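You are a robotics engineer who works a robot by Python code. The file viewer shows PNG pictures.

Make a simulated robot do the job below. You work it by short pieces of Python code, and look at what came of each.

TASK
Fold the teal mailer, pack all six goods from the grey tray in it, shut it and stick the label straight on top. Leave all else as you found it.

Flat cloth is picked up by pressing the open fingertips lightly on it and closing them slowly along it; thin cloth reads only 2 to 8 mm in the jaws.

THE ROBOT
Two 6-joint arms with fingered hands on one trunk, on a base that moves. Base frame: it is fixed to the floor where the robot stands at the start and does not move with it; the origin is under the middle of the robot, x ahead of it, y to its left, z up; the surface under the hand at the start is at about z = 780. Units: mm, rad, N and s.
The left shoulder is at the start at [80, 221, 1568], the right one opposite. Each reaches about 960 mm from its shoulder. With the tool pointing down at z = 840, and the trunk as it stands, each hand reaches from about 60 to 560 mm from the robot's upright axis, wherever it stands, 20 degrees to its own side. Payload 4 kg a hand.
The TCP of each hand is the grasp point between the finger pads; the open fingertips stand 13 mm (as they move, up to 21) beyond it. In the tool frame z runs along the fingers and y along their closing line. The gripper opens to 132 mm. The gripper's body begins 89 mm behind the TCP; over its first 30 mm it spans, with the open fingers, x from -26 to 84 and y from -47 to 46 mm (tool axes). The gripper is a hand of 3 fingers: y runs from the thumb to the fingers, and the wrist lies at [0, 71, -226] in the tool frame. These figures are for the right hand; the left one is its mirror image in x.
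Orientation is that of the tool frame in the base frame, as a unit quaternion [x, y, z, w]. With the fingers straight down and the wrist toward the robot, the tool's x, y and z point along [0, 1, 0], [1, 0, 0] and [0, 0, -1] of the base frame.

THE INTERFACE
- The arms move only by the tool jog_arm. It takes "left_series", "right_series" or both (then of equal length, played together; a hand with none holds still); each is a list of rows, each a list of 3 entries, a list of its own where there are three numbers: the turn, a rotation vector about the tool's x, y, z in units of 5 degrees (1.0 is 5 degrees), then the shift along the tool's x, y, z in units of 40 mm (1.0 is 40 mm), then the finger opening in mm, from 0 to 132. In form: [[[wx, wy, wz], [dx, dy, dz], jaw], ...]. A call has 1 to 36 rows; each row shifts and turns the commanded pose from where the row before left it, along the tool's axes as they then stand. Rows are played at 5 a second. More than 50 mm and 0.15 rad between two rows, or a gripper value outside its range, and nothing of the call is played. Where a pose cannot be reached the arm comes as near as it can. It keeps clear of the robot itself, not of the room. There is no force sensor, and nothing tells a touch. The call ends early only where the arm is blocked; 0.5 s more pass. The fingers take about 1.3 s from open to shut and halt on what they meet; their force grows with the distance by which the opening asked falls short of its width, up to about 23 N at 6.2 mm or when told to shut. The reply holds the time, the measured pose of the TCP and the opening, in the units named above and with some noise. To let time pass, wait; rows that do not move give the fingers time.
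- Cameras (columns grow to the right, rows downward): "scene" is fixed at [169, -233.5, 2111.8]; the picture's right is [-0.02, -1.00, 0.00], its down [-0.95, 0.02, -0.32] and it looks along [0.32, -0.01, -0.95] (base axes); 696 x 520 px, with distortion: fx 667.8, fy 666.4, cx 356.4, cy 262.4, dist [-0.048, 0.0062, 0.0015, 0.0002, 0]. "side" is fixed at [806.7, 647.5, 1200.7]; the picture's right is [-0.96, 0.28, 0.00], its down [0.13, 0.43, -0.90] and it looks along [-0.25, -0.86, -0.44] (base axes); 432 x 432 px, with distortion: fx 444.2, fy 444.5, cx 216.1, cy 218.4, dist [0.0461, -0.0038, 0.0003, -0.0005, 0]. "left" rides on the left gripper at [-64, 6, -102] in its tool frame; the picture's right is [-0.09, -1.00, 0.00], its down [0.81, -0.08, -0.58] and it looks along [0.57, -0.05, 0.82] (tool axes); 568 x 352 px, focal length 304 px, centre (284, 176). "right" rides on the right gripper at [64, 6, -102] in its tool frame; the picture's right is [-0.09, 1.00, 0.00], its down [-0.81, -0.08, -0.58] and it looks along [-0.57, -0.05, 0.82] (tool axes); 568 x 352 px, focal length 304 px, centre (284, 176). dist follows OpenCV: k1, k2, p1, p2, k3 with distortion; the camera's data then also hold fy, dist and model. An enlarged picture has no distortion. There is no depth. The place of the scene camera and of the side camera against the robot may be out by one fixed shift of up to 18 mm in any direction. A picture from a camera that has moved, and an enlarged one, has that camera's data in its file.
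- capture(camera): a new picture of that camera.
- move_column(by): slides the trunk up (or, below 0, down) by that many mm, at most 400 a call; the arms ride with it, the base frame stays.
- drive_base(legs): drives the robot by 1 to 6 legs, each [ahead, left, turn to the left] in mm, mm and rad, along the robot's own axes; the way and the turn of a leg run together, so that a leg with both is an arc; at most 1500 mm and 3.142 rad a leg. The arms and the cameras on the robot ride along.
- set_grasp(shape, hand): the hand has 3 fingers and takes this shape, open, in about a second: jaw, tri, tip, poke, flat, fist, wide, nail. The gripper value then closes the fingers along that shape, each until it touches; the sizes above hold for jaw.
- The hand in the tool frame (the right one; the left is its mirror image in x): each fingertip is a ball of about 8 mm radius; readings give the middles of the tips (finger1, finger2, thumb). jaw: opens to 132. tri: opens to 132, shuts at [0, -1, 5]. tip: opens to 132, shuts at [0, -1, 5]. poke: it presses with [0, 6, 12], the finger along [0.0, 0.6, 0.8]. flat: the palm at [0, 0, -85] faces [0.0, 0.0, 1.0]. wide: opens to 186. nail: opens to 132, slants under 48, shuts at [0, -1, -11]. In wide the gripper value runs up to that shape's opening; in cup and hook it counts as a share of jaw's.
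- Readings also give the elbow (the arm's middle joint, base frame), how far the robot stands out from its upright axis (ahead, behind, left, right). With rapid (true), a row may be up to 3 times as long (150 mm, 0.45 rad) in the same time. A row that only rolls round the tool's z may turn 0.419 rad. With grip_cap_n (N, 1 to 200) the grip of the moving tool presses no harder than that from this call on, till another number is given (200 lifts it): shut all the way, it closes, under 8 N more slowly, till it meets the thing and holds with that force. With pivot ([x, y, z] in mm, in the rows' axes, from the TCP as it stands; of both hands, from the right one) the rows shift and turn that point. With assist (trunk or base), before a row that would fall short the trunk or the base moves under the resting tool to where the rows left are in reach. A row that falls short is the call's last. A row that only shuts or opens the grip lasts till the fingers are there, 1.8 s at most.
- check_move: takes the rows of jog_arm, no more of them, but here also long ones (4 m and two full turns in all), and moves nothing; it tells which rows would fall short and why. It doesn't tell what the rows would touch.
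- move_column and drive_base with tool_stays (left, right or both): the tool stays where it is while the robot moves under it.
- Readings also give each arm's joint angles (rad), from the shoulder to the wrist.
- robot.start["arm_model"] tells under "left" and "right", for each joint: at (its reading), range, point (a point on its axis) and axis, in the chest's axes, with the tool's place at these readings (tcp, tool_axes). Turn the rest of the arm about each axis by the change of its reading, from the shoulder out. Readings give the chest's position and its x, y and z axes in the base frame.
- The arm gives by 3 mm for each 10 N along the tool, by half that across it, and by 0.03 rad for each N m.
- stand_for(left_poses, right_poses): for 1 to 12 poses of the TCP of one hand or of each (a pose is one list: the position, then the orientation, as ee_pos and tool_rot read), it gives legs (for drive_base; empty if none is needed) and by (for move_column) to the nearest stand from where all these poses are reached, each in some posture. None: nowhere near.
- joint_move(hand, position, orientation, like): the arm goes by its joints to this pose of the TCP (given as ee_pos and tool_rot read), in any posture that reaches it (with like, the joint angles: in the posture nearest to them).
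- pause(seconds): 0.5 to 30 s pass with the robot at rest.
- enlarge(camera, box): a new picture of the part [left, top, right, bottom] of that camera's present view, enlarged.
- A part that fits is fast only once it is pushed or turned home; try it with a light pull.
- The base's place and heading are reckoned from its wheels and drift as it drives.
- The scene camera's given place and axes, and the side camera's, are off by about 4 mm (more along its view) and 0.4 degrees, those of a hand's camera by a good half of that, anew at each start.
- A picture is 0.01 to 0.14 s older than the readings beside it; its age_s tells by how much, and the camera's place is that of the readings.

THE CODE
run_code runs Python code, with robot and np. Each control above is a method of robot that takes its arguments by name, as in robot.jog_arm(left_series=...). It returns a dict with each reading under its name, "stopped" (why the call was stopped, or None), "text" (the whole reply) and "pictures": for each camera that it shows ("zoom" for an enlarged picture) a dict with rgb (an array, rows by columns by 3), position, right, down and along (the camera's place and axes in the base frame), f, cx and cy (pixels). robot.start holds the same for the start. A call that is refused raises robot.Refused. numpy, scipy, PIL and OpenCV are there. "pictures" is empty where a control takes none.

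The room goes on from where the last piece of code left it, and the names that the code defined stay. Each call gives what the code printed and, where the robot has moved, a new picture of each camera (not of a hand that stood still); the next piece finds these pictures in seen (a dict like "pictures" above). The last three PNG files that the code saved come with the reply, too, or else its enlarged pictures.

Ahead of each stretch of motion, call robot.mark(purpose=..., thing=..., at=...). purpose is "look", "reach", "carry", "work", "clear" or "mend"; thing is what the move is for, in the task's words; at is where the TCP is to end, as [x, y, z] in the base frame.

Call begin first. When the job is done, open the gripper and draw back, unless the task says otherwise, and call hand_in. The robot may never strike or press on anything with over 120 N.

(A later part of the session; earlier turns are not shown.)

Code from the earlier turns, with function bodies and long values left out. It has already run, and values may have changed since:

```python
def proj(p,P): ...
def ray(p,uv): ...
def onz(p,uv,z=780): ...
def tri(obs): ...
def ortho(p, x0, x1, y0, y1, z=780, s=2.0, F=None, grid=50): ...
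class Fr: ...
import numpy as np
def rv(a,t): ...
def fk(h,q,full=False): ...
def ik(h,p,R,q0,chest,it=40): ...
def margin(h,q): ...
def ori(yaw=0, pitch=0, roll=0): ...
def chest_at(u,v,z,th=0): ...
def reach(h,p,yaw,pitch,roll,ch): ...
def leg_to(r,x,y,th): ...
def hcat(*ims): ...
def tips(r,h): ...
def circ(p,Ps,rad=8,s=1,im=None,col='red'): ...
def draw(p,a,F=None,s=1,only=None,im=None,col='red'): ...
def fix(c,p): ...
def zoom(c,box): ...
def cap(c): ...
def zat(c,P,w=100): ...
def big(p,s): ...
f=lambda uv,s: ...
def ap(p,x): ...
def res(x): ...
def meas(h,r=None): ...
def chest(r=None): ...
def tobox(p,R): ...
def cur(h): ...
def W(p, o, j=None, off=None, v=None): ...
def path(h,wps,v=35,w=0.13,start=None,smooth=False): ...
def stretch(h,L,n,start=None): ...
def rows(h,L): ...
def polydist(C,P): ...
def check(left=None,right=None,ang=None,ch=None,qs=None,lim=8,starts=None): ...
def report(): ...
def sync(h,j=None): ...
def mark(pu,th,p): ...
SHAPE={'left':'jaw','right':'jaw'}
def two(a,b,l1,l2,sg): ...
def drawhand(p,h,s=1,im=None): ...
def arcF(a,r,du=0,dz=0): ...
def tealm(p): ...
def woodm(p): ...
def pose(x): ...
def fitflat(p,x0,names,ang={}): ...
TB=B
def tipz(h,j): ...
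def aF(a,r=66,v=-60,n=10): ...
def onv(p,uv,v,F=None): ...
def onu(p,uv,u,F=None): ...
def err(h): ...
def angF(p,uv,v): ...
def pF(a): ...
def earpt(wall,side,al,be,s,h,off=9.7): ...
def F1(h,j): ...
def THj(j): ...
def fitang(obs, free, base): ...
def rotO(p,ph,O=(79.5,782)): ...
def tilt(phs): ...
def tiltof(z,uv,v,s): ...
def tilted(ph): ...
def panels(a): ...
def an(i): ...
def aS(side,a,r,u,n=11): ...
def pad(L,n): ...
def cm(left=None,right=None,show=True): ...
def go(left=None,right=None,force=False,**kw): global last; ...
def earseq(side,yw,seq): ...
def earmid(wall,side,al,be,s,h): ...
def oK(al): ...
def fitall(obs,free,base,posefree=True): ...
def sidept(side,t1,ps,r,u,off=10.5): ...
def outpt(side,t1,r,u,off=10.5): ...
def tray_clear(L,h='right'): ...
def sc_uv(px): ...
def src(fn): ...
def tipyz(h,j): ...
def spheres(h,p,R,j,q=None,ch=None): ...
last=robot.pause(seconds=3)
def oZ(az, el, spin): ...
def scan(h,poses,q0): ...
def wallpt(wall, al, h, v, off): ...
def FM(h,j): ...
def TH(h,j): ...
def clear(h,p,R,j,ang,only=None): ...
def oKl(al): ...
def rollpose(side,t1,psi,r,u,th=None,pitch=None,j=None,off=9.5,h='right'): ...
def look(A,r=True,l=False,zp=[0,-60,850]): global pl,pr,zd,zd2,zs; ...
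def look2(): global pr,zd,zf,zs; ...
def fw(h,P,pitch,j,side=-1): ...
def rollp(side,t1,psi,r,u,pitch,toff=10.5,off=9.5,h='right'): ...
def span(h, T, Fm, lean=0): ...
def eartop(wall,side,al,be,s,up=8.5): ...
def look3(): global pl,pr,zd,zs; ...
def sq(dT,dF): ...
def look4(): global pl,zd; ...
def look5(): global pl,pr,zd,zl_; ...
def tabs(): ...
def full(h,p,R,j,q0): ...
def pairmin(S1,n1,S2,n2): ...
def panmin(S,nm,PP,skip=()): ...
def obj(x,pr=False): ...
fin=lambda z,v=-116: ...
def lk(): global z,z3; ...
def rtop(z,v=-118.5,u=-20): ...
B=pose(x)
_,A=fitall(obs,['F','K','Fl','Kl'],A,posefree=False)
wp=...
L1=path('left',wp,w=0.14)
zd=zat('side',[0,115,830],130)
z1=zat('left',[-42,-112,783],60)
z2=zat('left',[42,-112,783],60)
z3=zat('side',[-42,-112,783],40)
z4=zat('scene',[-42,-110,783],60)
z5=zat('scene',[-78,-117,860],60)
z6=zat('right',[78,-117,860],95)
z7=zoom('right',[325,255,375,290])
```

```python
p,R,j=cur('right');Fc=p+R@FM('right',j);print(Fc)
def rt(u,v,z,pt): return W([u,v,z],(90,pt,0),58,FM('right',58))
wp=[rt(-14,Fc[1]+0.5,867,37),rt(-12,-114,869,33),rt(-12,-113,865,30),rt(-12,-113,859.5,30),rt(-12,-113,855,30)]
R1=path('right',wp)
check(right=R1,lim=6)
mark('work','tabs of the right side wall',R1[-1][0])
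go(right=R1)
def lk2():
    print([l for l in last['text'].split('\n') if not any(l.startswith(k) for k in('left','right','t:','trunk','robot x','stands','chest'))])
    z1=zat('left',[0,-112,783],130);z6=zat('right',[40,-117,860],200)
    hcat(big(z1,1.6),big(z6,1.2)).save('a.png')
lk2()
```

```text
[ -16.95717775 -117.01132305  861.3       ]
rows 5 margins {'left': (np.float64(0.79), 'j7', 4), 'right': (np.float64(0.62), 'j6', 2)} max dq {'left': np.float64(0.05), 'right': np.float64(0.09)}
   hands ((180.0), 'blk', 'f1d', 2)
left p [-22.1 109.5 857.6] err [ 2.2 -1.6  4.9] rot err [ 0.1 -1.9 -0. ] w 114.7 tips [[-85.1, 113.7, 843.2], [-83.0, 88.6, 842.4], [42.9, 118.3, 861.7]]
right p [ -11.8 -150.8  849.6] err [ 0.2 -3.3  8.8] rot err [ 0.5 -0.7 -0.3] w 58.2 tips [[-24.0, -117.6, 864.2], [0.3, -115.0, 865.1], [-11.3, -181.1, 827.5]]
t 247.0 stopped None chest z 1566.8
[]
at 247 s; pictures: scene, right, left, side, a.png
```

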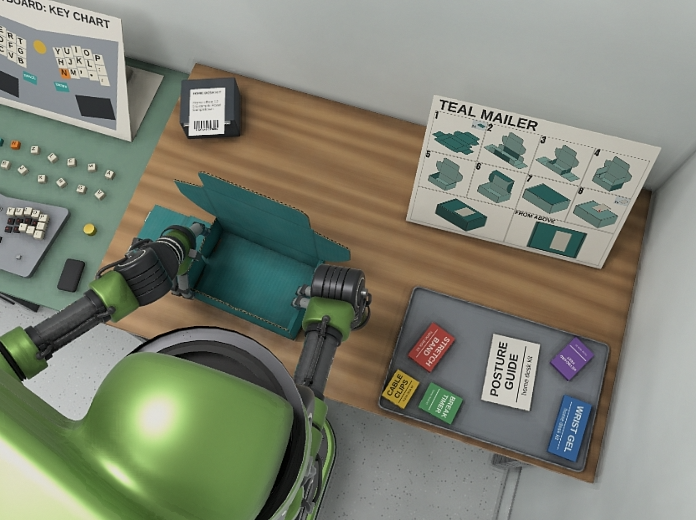

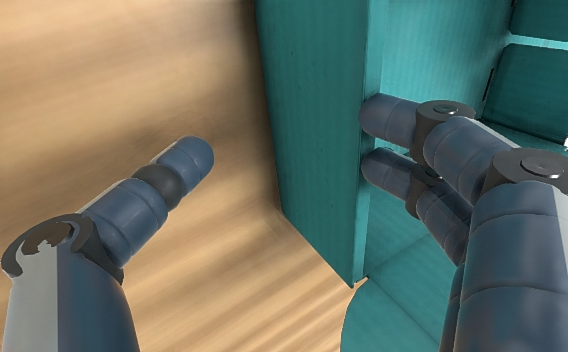

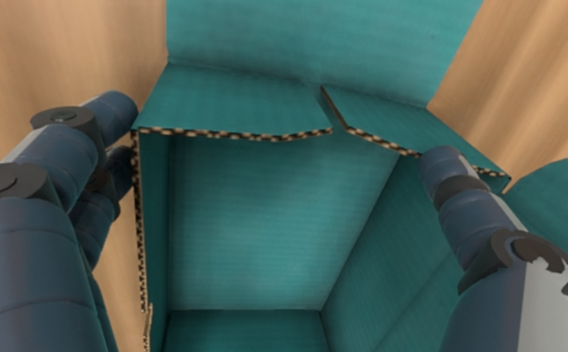

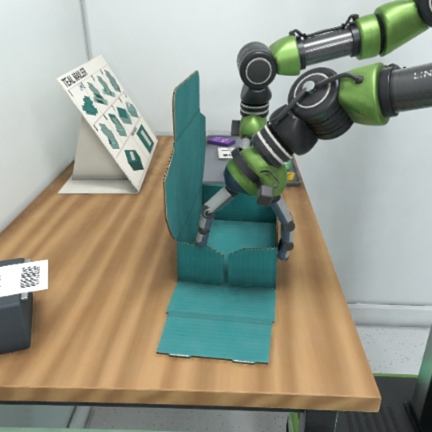

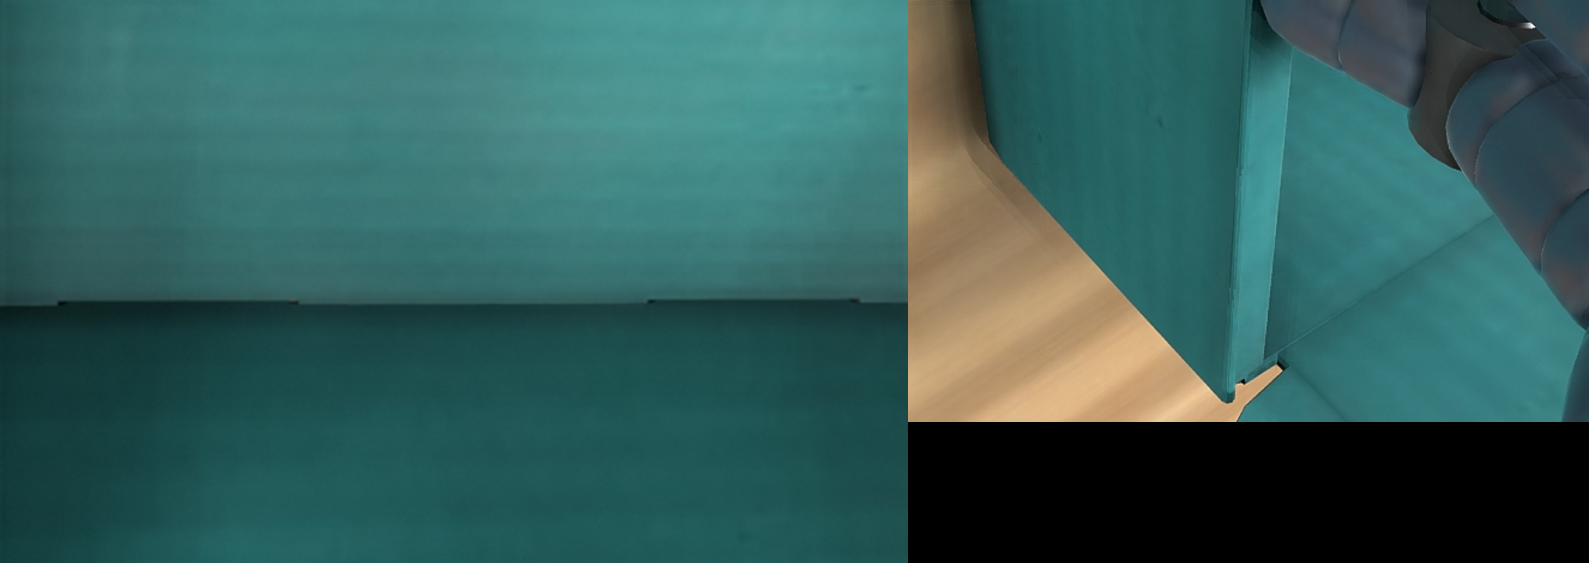

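```python
zd2=zat('side',[0,170,790],200);x,_=fitflat(zd2,[0,0,0],['L','Li']);print(x);B=pose(x)
ps=cap('scene');print('phone',B.inv(onz(ps,[80,262],788)).round(0),B.inv(onz(ps,[76,290],788)).round(0),'knob',B.inv(onz(ps,[90,229],795)).round(0),'table edge',B.inv(TB([0,327,780])).round(0))
report()
A.update(K=86,F=86,Kl=90,Fl=88,Fr=90,Kr=90,L=0,Li=0,lid=0)
def thp(t1,psi,r,pt,j,off=10): return W(sidept(1,t1,psi,r,0,off),(-90,pt,0),j,TH('left',j))
LS=[(7,0,63,39,42),(16,2,62,43,40),(27,5,60,49,38),(38,7,58,55,36),(49,10,55,62,34),(60,12,52,69,34),(70,14,49,76,33),(79,16,46,82,31),(86,17,42,86,27),(88,16,32,86,22),(89,15,22,85,24)]
LW=[thp(*s) for s in LS]
for w,s in zip(LW,LS):
    for k in (1,0.3):
        ps_=s[1]*k;t1=s[0]+(s[1]-ps_)*(s[2]+3)/(s[2]+85)
        c=clear('left',w[0],w[1],w[2],dict(A,L=t1,Li=ps_));S,nm=spheres('left',w[0],w[1],w[2]);m=np.array([n[0]=='f' for n in nm]);df=(polydist(S[m,:3],panels(dict(A,L=t1,Li=ps_))['Li'])-S[m,3]-1.5).min()
        print(s[:2],k,(w[0]+w[1]@TH('left',w[2])).round(0),(w[0]+w[1]@FM('left',w[2])).round(0),'fingers-Li %.1f'%df,{k:(round(float(v[0]),1),v[1]) for k,v in c.items() if v[0]<10})
scan('left',[(w[0],w[1],s[:2]) for w,s in zip(LW,LS)][::2],np.array([-0.3,0.1,0,1.1,-0.3,-1.2,-1.]))
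```

```text
[ 2.86 -0.06  0.08]
phone [-108.  363.  788.] [-164.  339.  788.] knob [-36. 378. 795.] table edge [-36. 329. 780.]
left p [-24.8 109.6 857.6] err [ 2.1 -1.6  4.9] rot err [ 0.1 -1.9 -0. ] w 114.7 tips [[-87.8, 113.9, 843.2], [-85.8, 88.7, 842.4], [40.2, 118.3, 861.7]]
right p [ -14.8 -150.8  849.6] err [ 0.2 -3.3  8.8] rot err [ 0.5 -0.7 -0.3] w 58.2 tips [[-27.0, -117.5, 864.2], [-2.7, -115.0, 865.1], [-14.4, -181.0, 827.5]]
t 247.0 stopped None chest z 1566.8
(7, 0) 1 [  0. 268. 790.] [  0. 222. 827.] fingers-Li 23.4 {'Li': (-4.8, 'thd'), 'table': (1.7, 'thtip')}
(7, 0) 0.3 [  0. 268. 790.] [  0. 222. 827.] fingers-Li 23.4 {'Li': (-4.8, 'thd'), 'table': (1.7, 'thtip')}
(16, 2) 1 [  0. 264. 815.] [  0. 222. 854.] fingers-Li 30.9 {'Li': (-1.8, 'thd')}
(16, 2) 0.3 [  0. 264. 815.] [  0. 222. 854.] fingers-Li 30.5 {'Li': (-1.9, 'thd')}
(27, 5) 1 [  0. 252. 844.] [  0. 215. 886.] fingers-Li 35.4 {'Li': (-0.7, 'thtip')}
(27, 5) 0.3 [  0. 252. 844.] [  0. 215. 886.] fingers-Li 35.1 {'Li': (-0.7, 'thtip')}
(38, 7) 1 [  0. 235. 869.] [  0. 204. 912.] fingers-Li 33.3 {'Li': (-0.6, 'thtip')}
(38, 7) 0.3 [  0. 235. 869.] [  0. 204. 912.] fingers-Li 33.7 {'Li': (-0.6, 'thtip')}
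(49, 10) 1 [  0. 212. 889.] [  0. 188. 934.] fingers-Li 25.3 {'Li': (-0.4, 'thtip')}
(49, 10) 0.3 [  0. 212. 889.] [  0. 188. 934.] fingers-Li 26.8 {'Li': (-0.5, 'thtip')}
(60, 12) 1 [  0. 187. 903.] [  0. 169. 950.] fingers-Li 18.3 {'Li': (-0.2, 'thtip')}
(60, 12) 0.3 [  0. 187. 903.] [  0. 169. 950.] fingers-Li 19.8 {'Li': (-0.3, 'thtip')}
(70, 14) 1 [  0. 163. 910.] [  0. 151. 959.] fingers-Li 12.5 {'Li': (-0.1, 'thtip')}
(70, 14) 0.3 [  0. 163. 910.] [  0. 151. 959.] fingers-Li 13.1 {'Li': (-0.2, 'thtip')}
(79, 16) 1 [  0. 141. 913.] [  0. 134. 960.] fingers-Li 10.5 {'Li': (0.1, 'thtip')}
(79, 16) 0.3 [  0. 141. 913.] [  0. 134. 960.] fingers-Li 8.7 {'Li': (-0.1, 'thtip')}
(86, 17) 1 [  0. 125. 910.] [  0. 121. 954.] fingers-Li 10.0 {'Li': (0.2, 'thtip')}
(86, 17) 0.3 [  0. 125. 910.] [  0. 121. 954.] fingers-Li 5.7 {'Li': (-0.0, 'thtip')}
(88, 16) 1 [  0. 124. 901.] [  0. 120. 940.] fingers-Li 7.0 {'Li': (0.2, 'thtip')}
(88, 16) 0.3 [  0. 124. 901.] [  0. 120. 940.] fingers-Li 1.5 {'Li': (0.0, 'thtip')}
(89, 15) 1 [  0. 125. 891.] [  0. 121. 932.] fingers-Li 6.6 {'Li': (0.2, 'thtip')}
(89, 15) 0.3 [  0. 125. 891.] [  0. 121. 932.] fingers-Li 0.7 {'Li': (-0.0, 'thtip')}
(7, 0) e 0.000 min margin 0.83 j6 [ 0.3   0.06  0.    1.12 -0.02 -1.18 -1.96]
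(27, 5) e 0.000 min margin 0.63 j6 [ 0.36  0.04  0.    1.26  0.14 -1.38 -2.06]
(49, 10) e 0.000 min margin 0.47 j6 [ 0.38  0.04  0.    1.3   0.34 -1.54 -2.1 ]
(70, 14) e 0.000 min margin 0.42 j6 [ 0.37  0.06  0.    1.21  0.55 -1.59 -2.12]
(86, 17) e 0.000 min margin 0.46 j6 [ 0.33  0.1   0.    1.03  0.71 -1.55 -2.17]
(89, 15) e 0.000 min margin 0.52 j6 [ 0.33  0.13  0.    0.93  0.7  -1.48 -2.21]
at 247 s; pictures: 551_zoom.png
```

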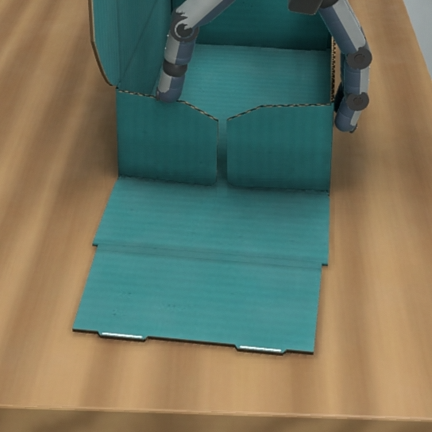

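```python
s=open('/workdir/runs/start0/lib3.py').read();print(s[:s.find('def polydist')])
print(SHAPE,A)
report()
```

```text
HS=('left','right')
{'left': 'wide', 'right': 'jaw'} {'F': 86, 'Fr': 90, 'K': 86, 'lid': 0, 'R': 90, 'Ri': 180, 'Kr': 90, 'Fl': 88, 'Kl': 90, 'L': 0, 'Li': 0}
left p [-24.8 109.6 857.6] err [ 2.1 -1.6  4.9] rot err [ 0.1 -1.9 -0. ] w 114.7 tips [[-87.8, 113.9, 843.2], [-85.8, 88.7, 842.4], [40.2, 118.3, 861.7]]
right p [ -14.8 -150.8  849.6] err [ 0.2 -3.3  8.8] rot err [ 0.5 -0.7 -0.3] w 58.2 tips [[-27.0, -117.5, 864.2], [-2.7, -115.0, 865.1], [-14.4, -181.0, 827.5]]
t 247.0 stopped None chest z 1566.8
at 247 s; pictures: none, as the robot has not moved
```

```python
ps=cap('scene');pd=cap('side');pl=cap('left');pr=cap('right')
hcat(draw(ps,A,s=1.5),draw(pd,A,s=1.8)).save('a.png');hcat(big(pl,1.5),big(pr,1.5)).save('b.png')
```

```text
at 247 s; pictures: a.png, b.png
```

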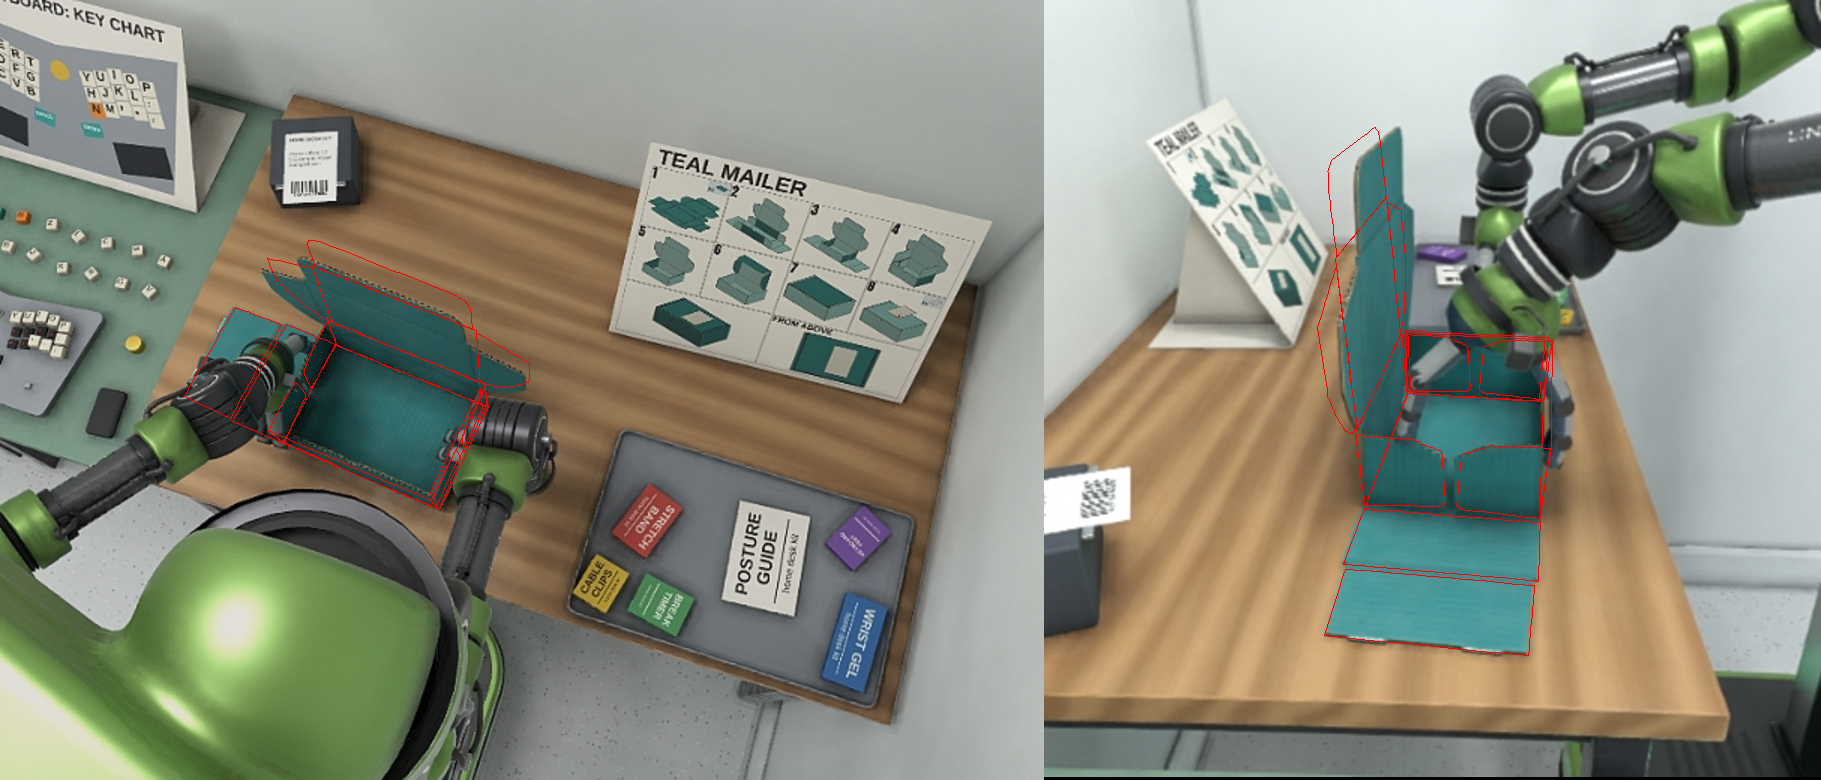

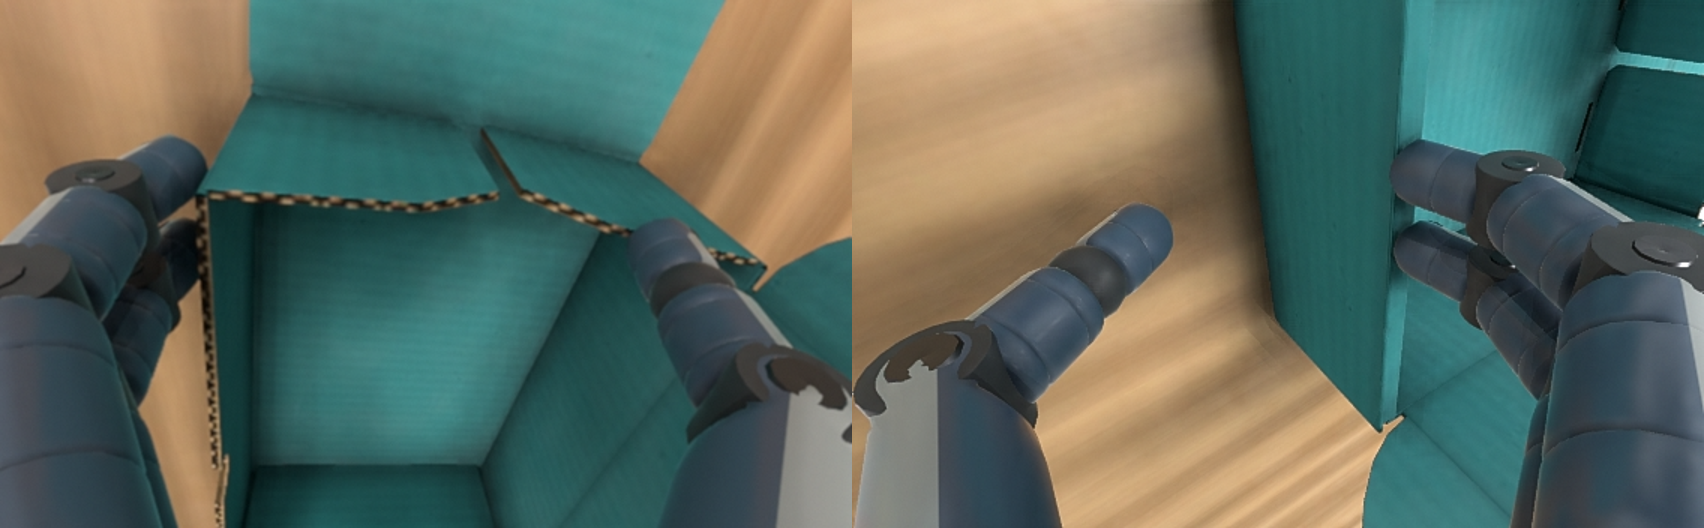

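```python
ch=chest()
p0,R0,j0=cur('left');print(p0,j0,cur('right'))
thw=lambda P,pt,j:W(P,(-90,pt,0),j,TH('left',j))
wl=[(p0+[0,0,8],R0,j0+22,8),(p0+[-6,12,45],R0,j0+22,20),W([-20,190,900],(-135,15,0),80),thw([0,300,830],38,42),thw([0,299,793.5],38,42)[:3]+(15,)]
L1=path('left',wl,v=35,w=0.13)
print(len(L1))
q=check(left=L1,ang=A,lim=12)
cm(left=L1)
for p,R,j in L1[-3:]:
    S,nm=spheres('left',p,R,j);k=(S[:,2]-S[:,3]).argsort()[:4];print([(nm[i],S[i,:3].round(0).tolist(),round(S[i,2]-S[i,3],1)) for i in k])
print(TB.inv(B([0,299,780])),TB.inv(B([0,281,780])))
```

```text
[-26.99318439 111.2117296  852.73374782] 116.18552160053042 (array([ -15.06591048, -147.46204771,  840.83012702]), array([[-9.99999025e-01,  1.20919918e-03,  6.98131474e-04],
       [ 1.39626295e-03,  8.66024560e-01,  4.99999513e-01],
       [ 0.00000000e+00,  5.00000000e-01, -8.66025404e-01]]), np.float64(58.0))
19
rows 19 margins {'left': (np.float64(0.62), 'j7', 2), 'right': (np.float64(0.65), 'j6', 0)} max dq {'left': np.float64(0.09), 'right': np.float64(0.05)}
   left/f1tip/F (11.1, 0); left/f1d/F (9.3, 0); left/f2tip/F (7.9, 0); left/f2d/F (6.1, 0); left/f1tip/Fl (11.5, 0); left/f1d/Fl (10.1, 0); left/thtip/Kl (1.5, 0); left/thd/Kl (11.2, 0); hands ((187.5), 'blk', 'f1d', 0); left/thtip/table (5.0, 18); left/thd/table (8.7, 18)
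check_move: every row is in reach
[('thtip', [0.0, 300.0, 818.0], np.float64(809.3)), ('thd', [-0.0, 310.0, 822.0], np.float64(813.1)), ('thd', [-0.0, 320.0, 827.0], np.float64(817.3)), ('thd', [-0.0, 331.0, 832.0], np.float64(821.5))]
[('thtip', [0.0, 299.0, 806.0], np.float64(797.2)), ('thd', [-0.0, 310.0, 810.0], np.float64(800.9)), ('thd', [-0.0, 320.0, 815.0], np.float64(805.1)), ('thd', [-0.0, 331.0, 820.0], np.float64(809.4))]
[('thtip', [0.0, 299.0, 794.0], np.float64(785.0)), ('thd', [-0.0, 309.0, 798.0], np.float64(788.7)), ('thd', [-0.0, 320.0, 803.0], np.float64(793.0)), ('thd', [-0.0, 330.0, 807.0], np.float64(797.2))]
[ 33.28454386 293.44733245 780.        ] [ 31.61193746 275.52521238 780.        ]
at 247 s; pictures: scene, side
```

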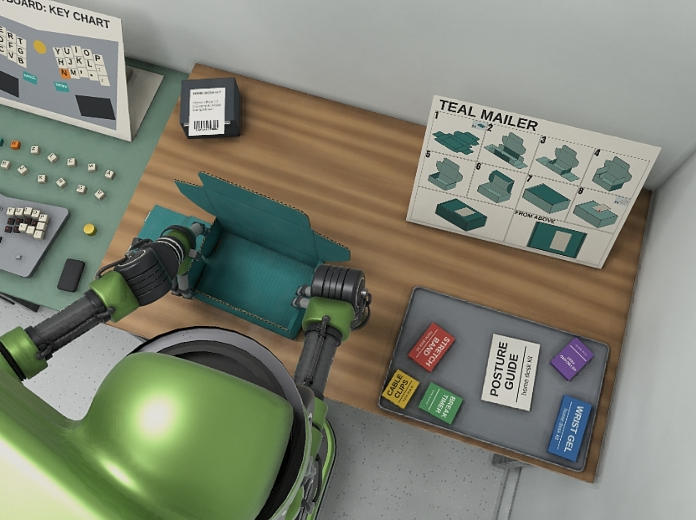

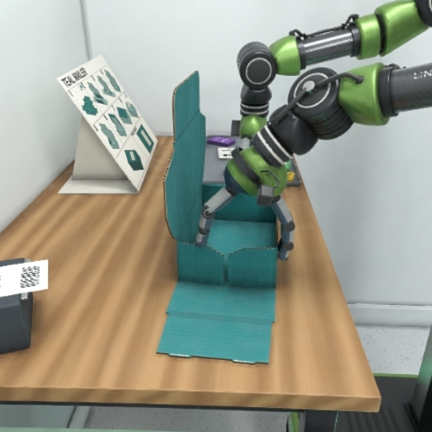

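```python
wl=[(p0+[-9,0,8],R0,j0+20,8),(p0+[-10,12,45],R0,j0+20,20),W([-20,190,900],(-135,15,0),80),thw([0,300,830],38,42),thw([0,299,794],38,42)[:3]+(15,)]
L1=path('left',wl,v=35,w=0.13)
pr0,Rr0,jr0=cur('right')
R1=[(pr0,Rr0,jr0)]*6+path('right',[(pr0+[0,-1,4],Rr0,jr0,1.5)])
mark('reach','left side flap of the mailer',L1[-1][0])
go(left=L1,right=R1,grip_cap_n=200)
zd=zat('side',[0,170,800],220);pl=cap('left');pr=cap('right')
hcat(draw(zd,A,s=1.6),draw(pl,A,s=1.6)).save('a.png');draw(pr,A,s=1.6).save('b.png')
```

```text
left p [  2.1 276.7 818.9] err [ 2.1 -1.4  2.9] rot err [-0.1 -0.9  0.2] w 40.5 tips [[-10.4, 250.4, 832.8], [13.5, 251.0, 832.9], [2.3, 298.3, 797.0]]
right p [ -14.8 -151.7  850.9] err [ 0.3 -3.3  6.1] rot err [-0.3 -0.4  0.1] w 57.3 tips [[-27.9, -117.9, 864.8], [-3.5, -116.5, 866.2], [-14.2, -182.3, 829.2]]
t 251.6 stopped None chest z 1567.5
at 252 s; pictures: scene, left, side, a.png, b.png
```

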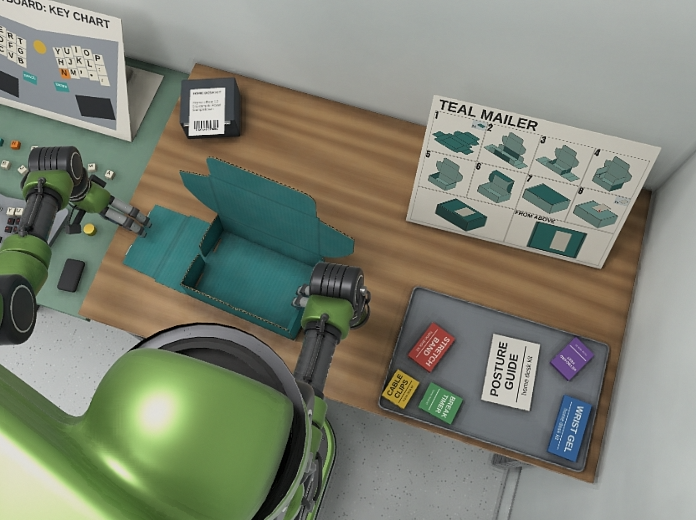

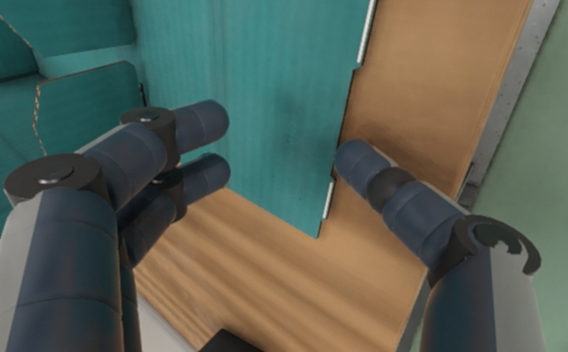

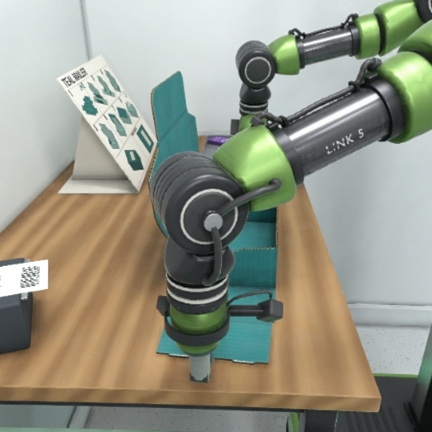

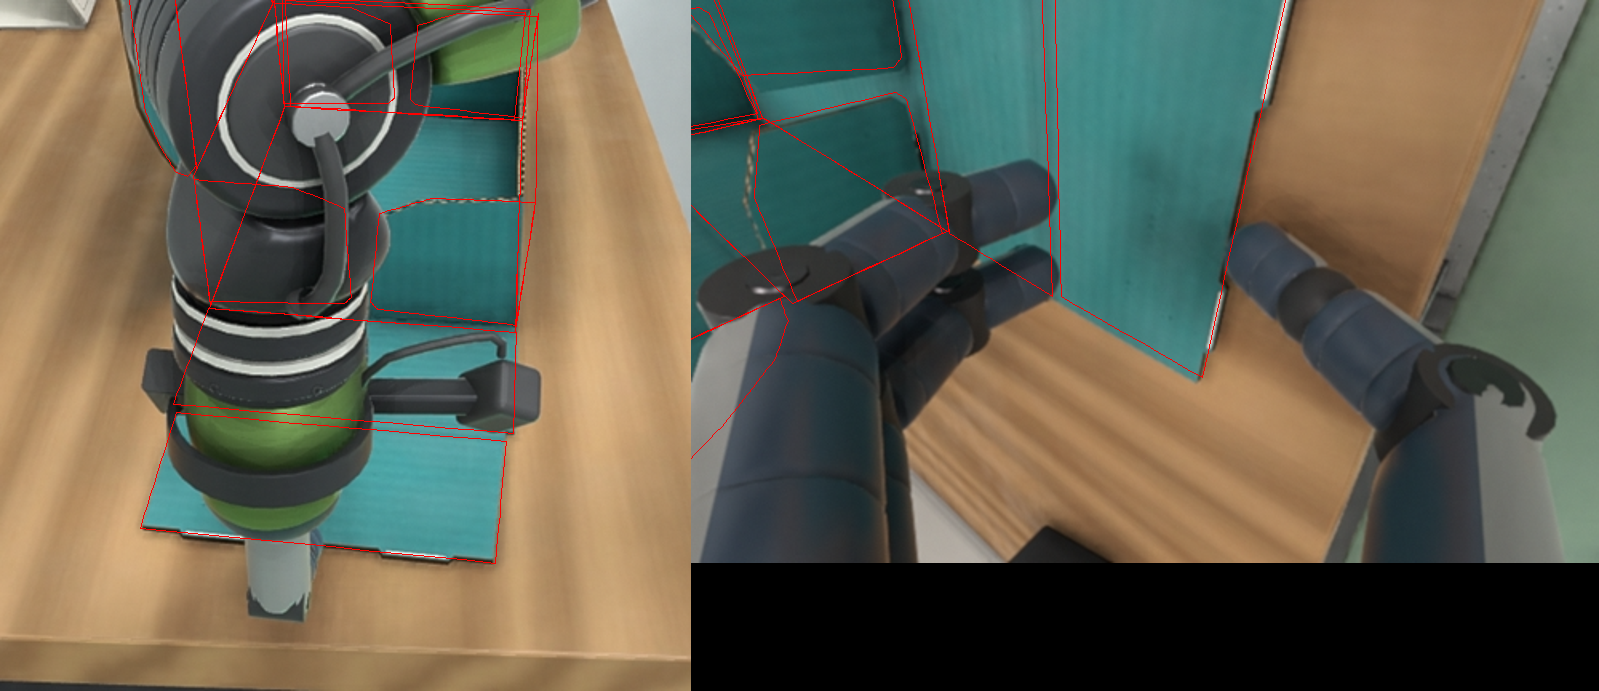

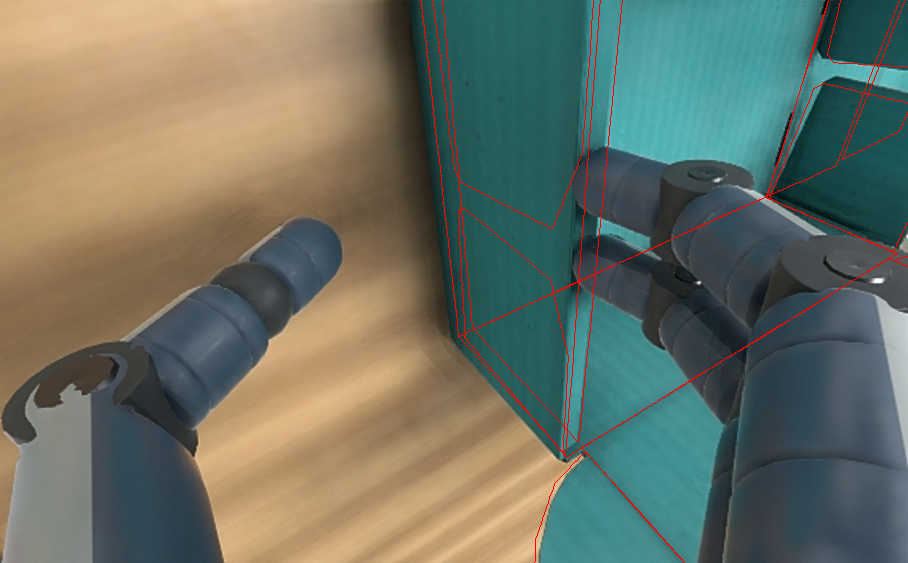

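```python
zs=zat('scene',[20,30,860],240);zd=zat('side',[60,0,950],260)
hcat(draw(zs,A,s=1.3),draw(zd,A,s=1.6)).save('a.png')
z1=zat('left',[20,118,830],280);draw(z1,A,s=2).save('b.png')
```

```text
at 252 s; pictures: a.png, b.png
```

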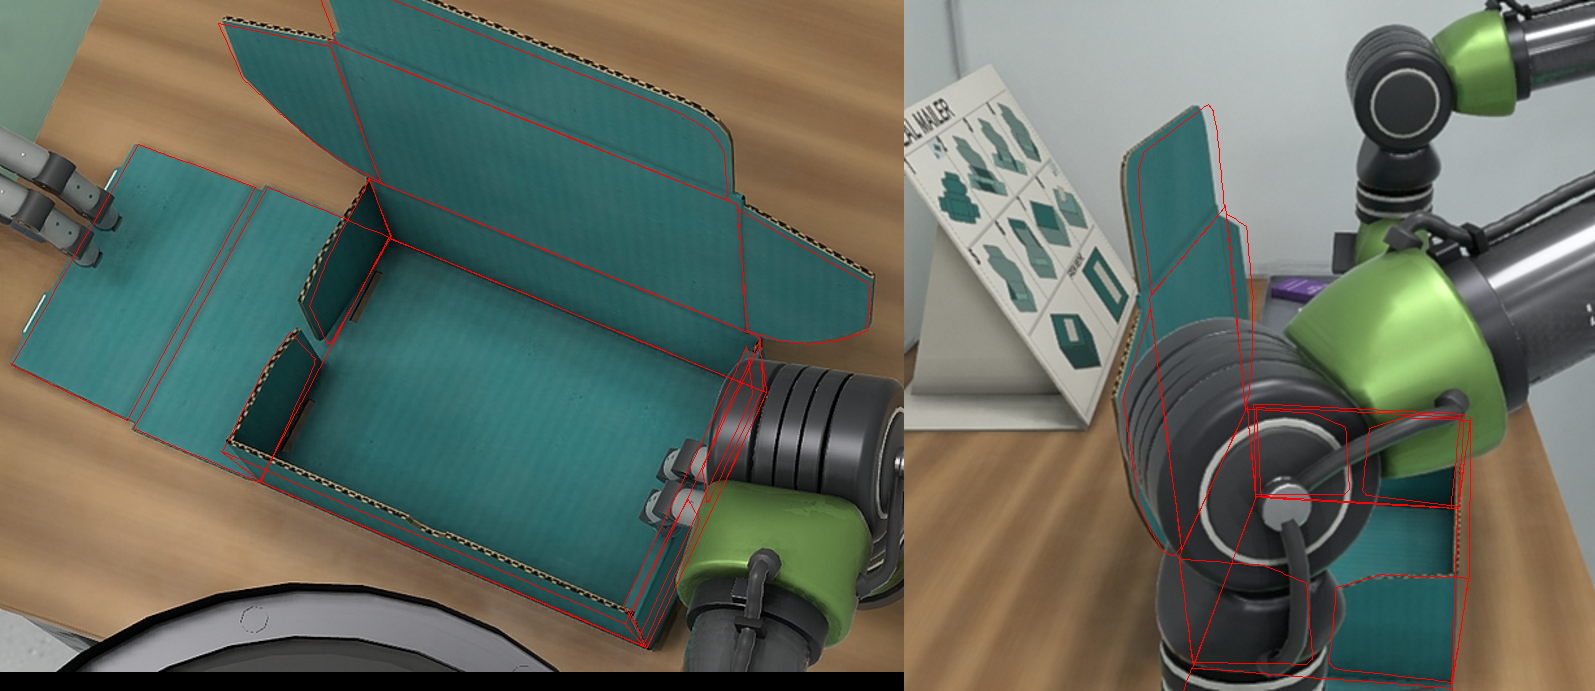

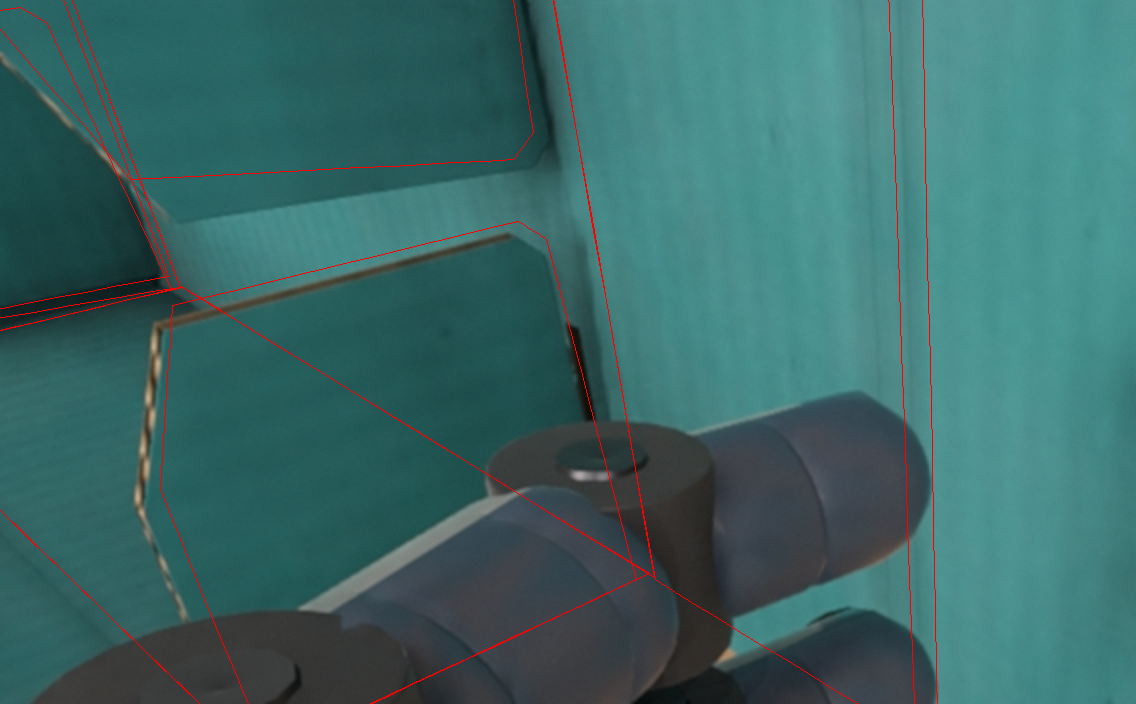

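```python
A.update(F=90,K=85.5)
pr0,Rr0,jr0=cur('right');PR0=(pr0.copy(),Rr0.copy(),jr0)
R1=path('right',[(pr0+[0,-7.5,0],Rr0,jr0,2.5)])
L1=path('left',[thw([-2,299,789.5],38,42)],v=2)
mark('work','left side flap of the mailer',R1[-1][0])
go(left=L1,right=R1)
zd=zat('side',[0,230,800],160);pl=cap('left')
hcat(draw(zd,A,s=1.6),draw(pl,A,s=1.6)).save('a.png')
```

```text
left p [  0.9 278.1 816. ] err [ 2.9 -0.   4.5] rot err [-0.1 -0.9  0.2] w 40.5 tips [[-11.6, 251.9, 829.9], [12.3, 252.5, 830.0], [1.1, 299.7, 794.1]]
right p [ -15.7 -156.   850.7] err [-0.7 -0.   5.9] rot err [-0.4 -0.6  0.2] w 60.0 tips [[-27.8, -118.9, 864.7], [-4.9, -117.6, 865.0], [-15.0, -186.6, 829.1]]
t 252.9 stopped None chest z 1566.9
at 253 s; pictures: scene, right, left, side, a.png
```

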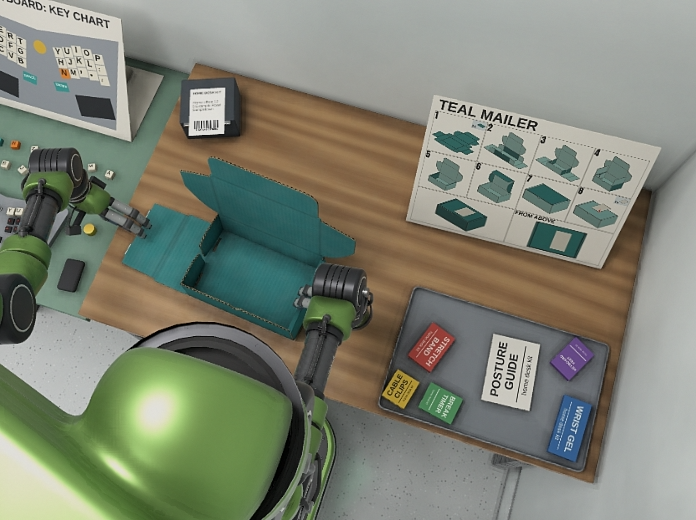

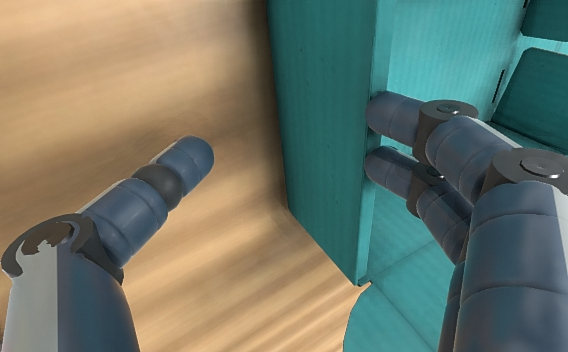

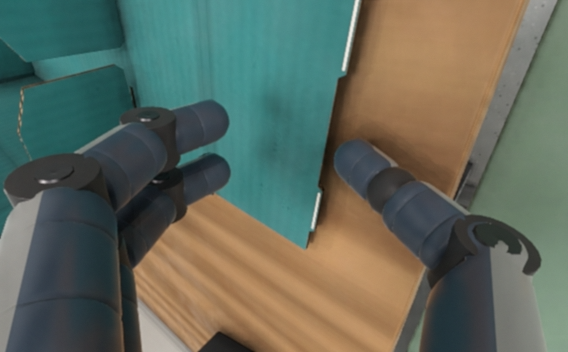

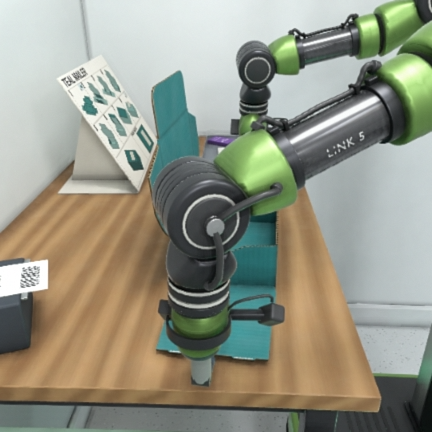

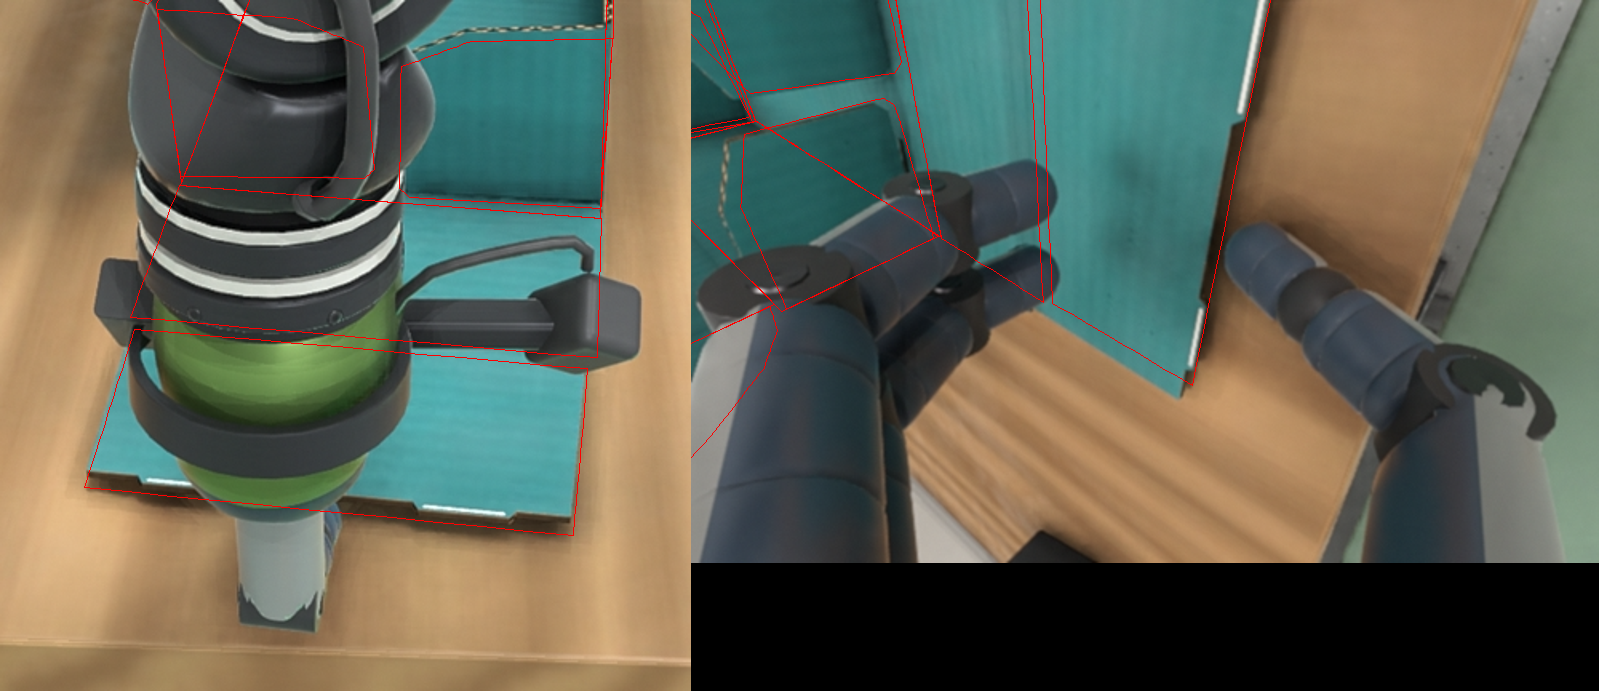

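```python
pr0,Rr0,jr0=cur('right')
R1=path('right',[(pr0+[0,-6.5,0],Rr0,jr0,2.5)])
mark('work','left side flap of the mailer',R1[-1][0])
go(right=R1)
zd=zat('side',[0,230,800],160);pl=cap('left')
hcat(draw(zd,A,s=1.6),draw(pl,A,s=1.6)).save('a.png')
```

```text
left p [6.000e-01 2.776e+02 8.157e+02] err [ 2.6 -0.6  4.2] rot err [-0.1 -0.9  0.2] w 40.5 tips [[-11.9, 251.3, 829.6], [12.0, 251.9, 829.7], [0.8, 299.2, 793.8]]
right p [ -14.3 -161.9  850.7] err [0.7 0.6 5.9] rot err [-0.3 -0.6 -0. ] w 58.3 tips [[-26.5, -127.5, 863.5], [-1.9, -127.3, 864.6], [-13.8, -192.5, 829.0]]
t 254.0 stopped None chest z 1566.9
at 254 s; pictures: scene, right, side, a.png
```

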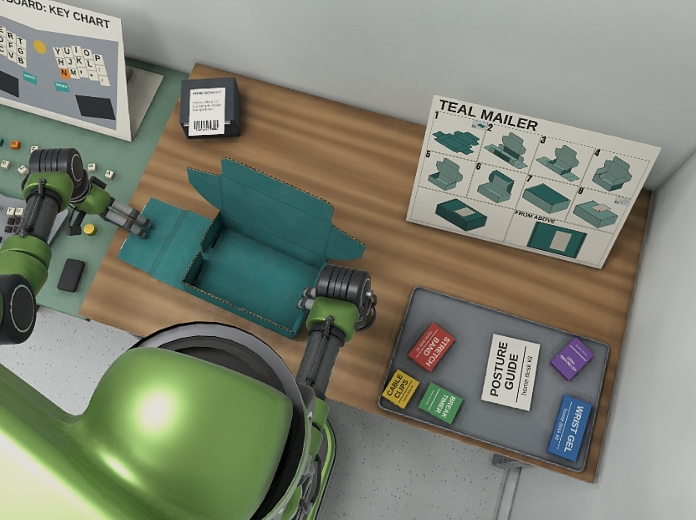

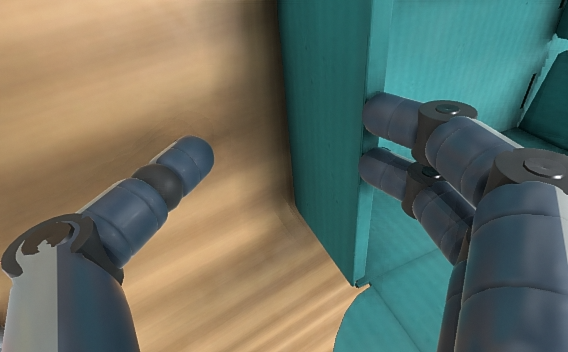

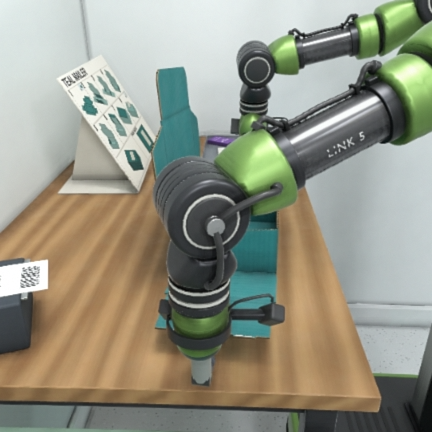

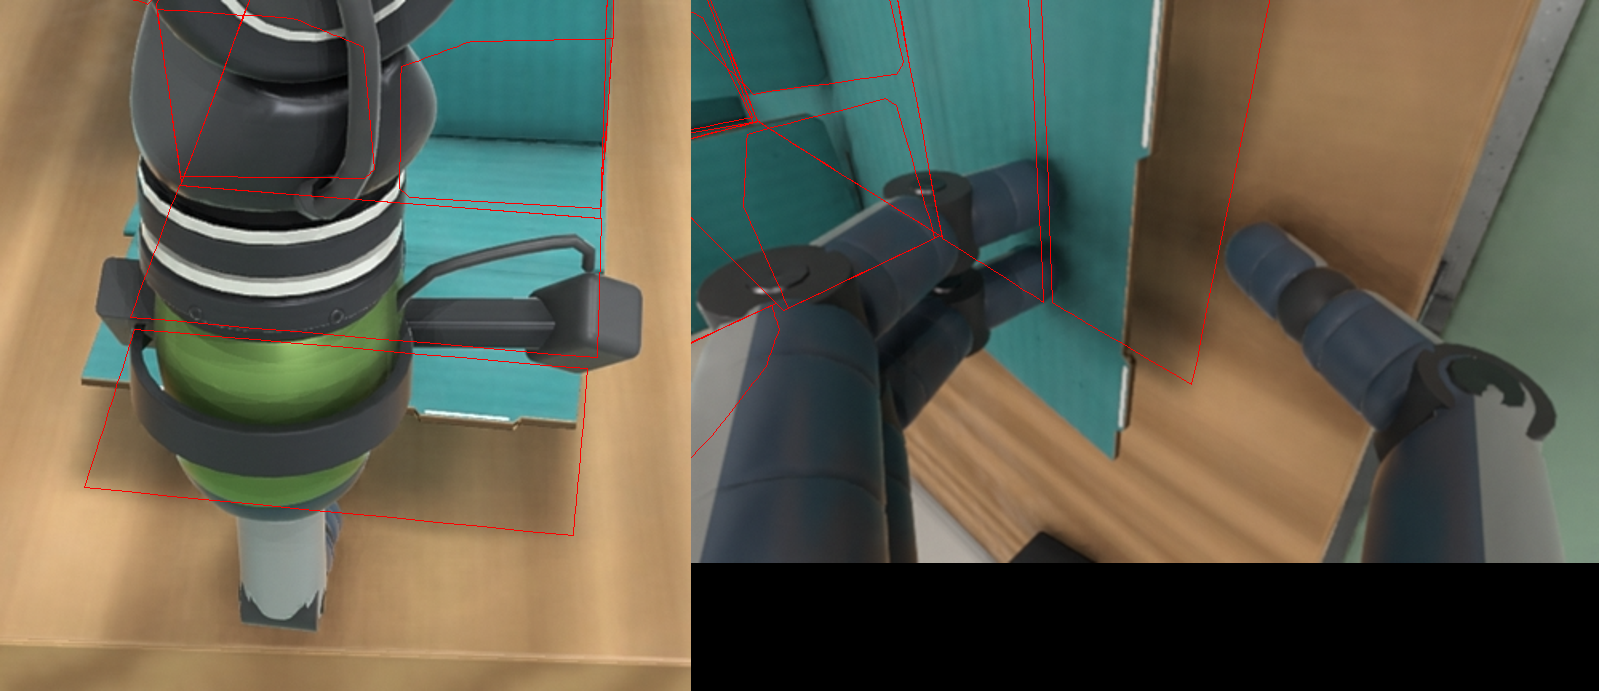

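```python
L1=path('left',[thw([-2,269,792],38,42)],v=8)
n1=len(L1)
R1=[cur('right')]*n1+path('right',[(PR0[0]+[0,0,-2],PR0[1],PR0[2],None)],v=3)
n2=len(R1)-n1
L2=stretch('left',path('left',[(LW[1][0]+[-2,0,-2],)+LW[1][1:]],v=8,start=L1[-1]),n2,start=L1[-1])
mark('work','left side flap of the mailer',L2[-1][0])
go(left=L1+L2,right=R1)
zd=zat('side',[0,170,820],220);pl=cap('left');pr=cap('right')
A2=dict(A,L=16,Li=2)
hcat(draw(zd,A2,s=1.6),draw(pl,A2,s=1.6)).save('a.png');draw(pr,A2,s=1.6).save('b.png')
```

```text
left p [ -1.1 244.5 839.7] err [ 0.9 -1.1  3.3] rot err [-0.  -1.1  0.2] w 41.4 tips [[-13.1, 220.6, 854.5], [10.3, 220.2, 855.9], [-0.7, 264.1, 816.0]]
right p [ -12.5 -150.2  851.5] err [ 2.6 -1.7  8.7] rot err [-0.  -0.7  0.1] w 56.3 tips [[-24.5, -117.3, 865.1], [-0.8, -117.4, 865.1], [-11.8, -180.6, 829.7]]
t 256.4 stopped None chest z 1568.4
at 256 s; pictures: scene, right, left, side, a.png, b.png
```

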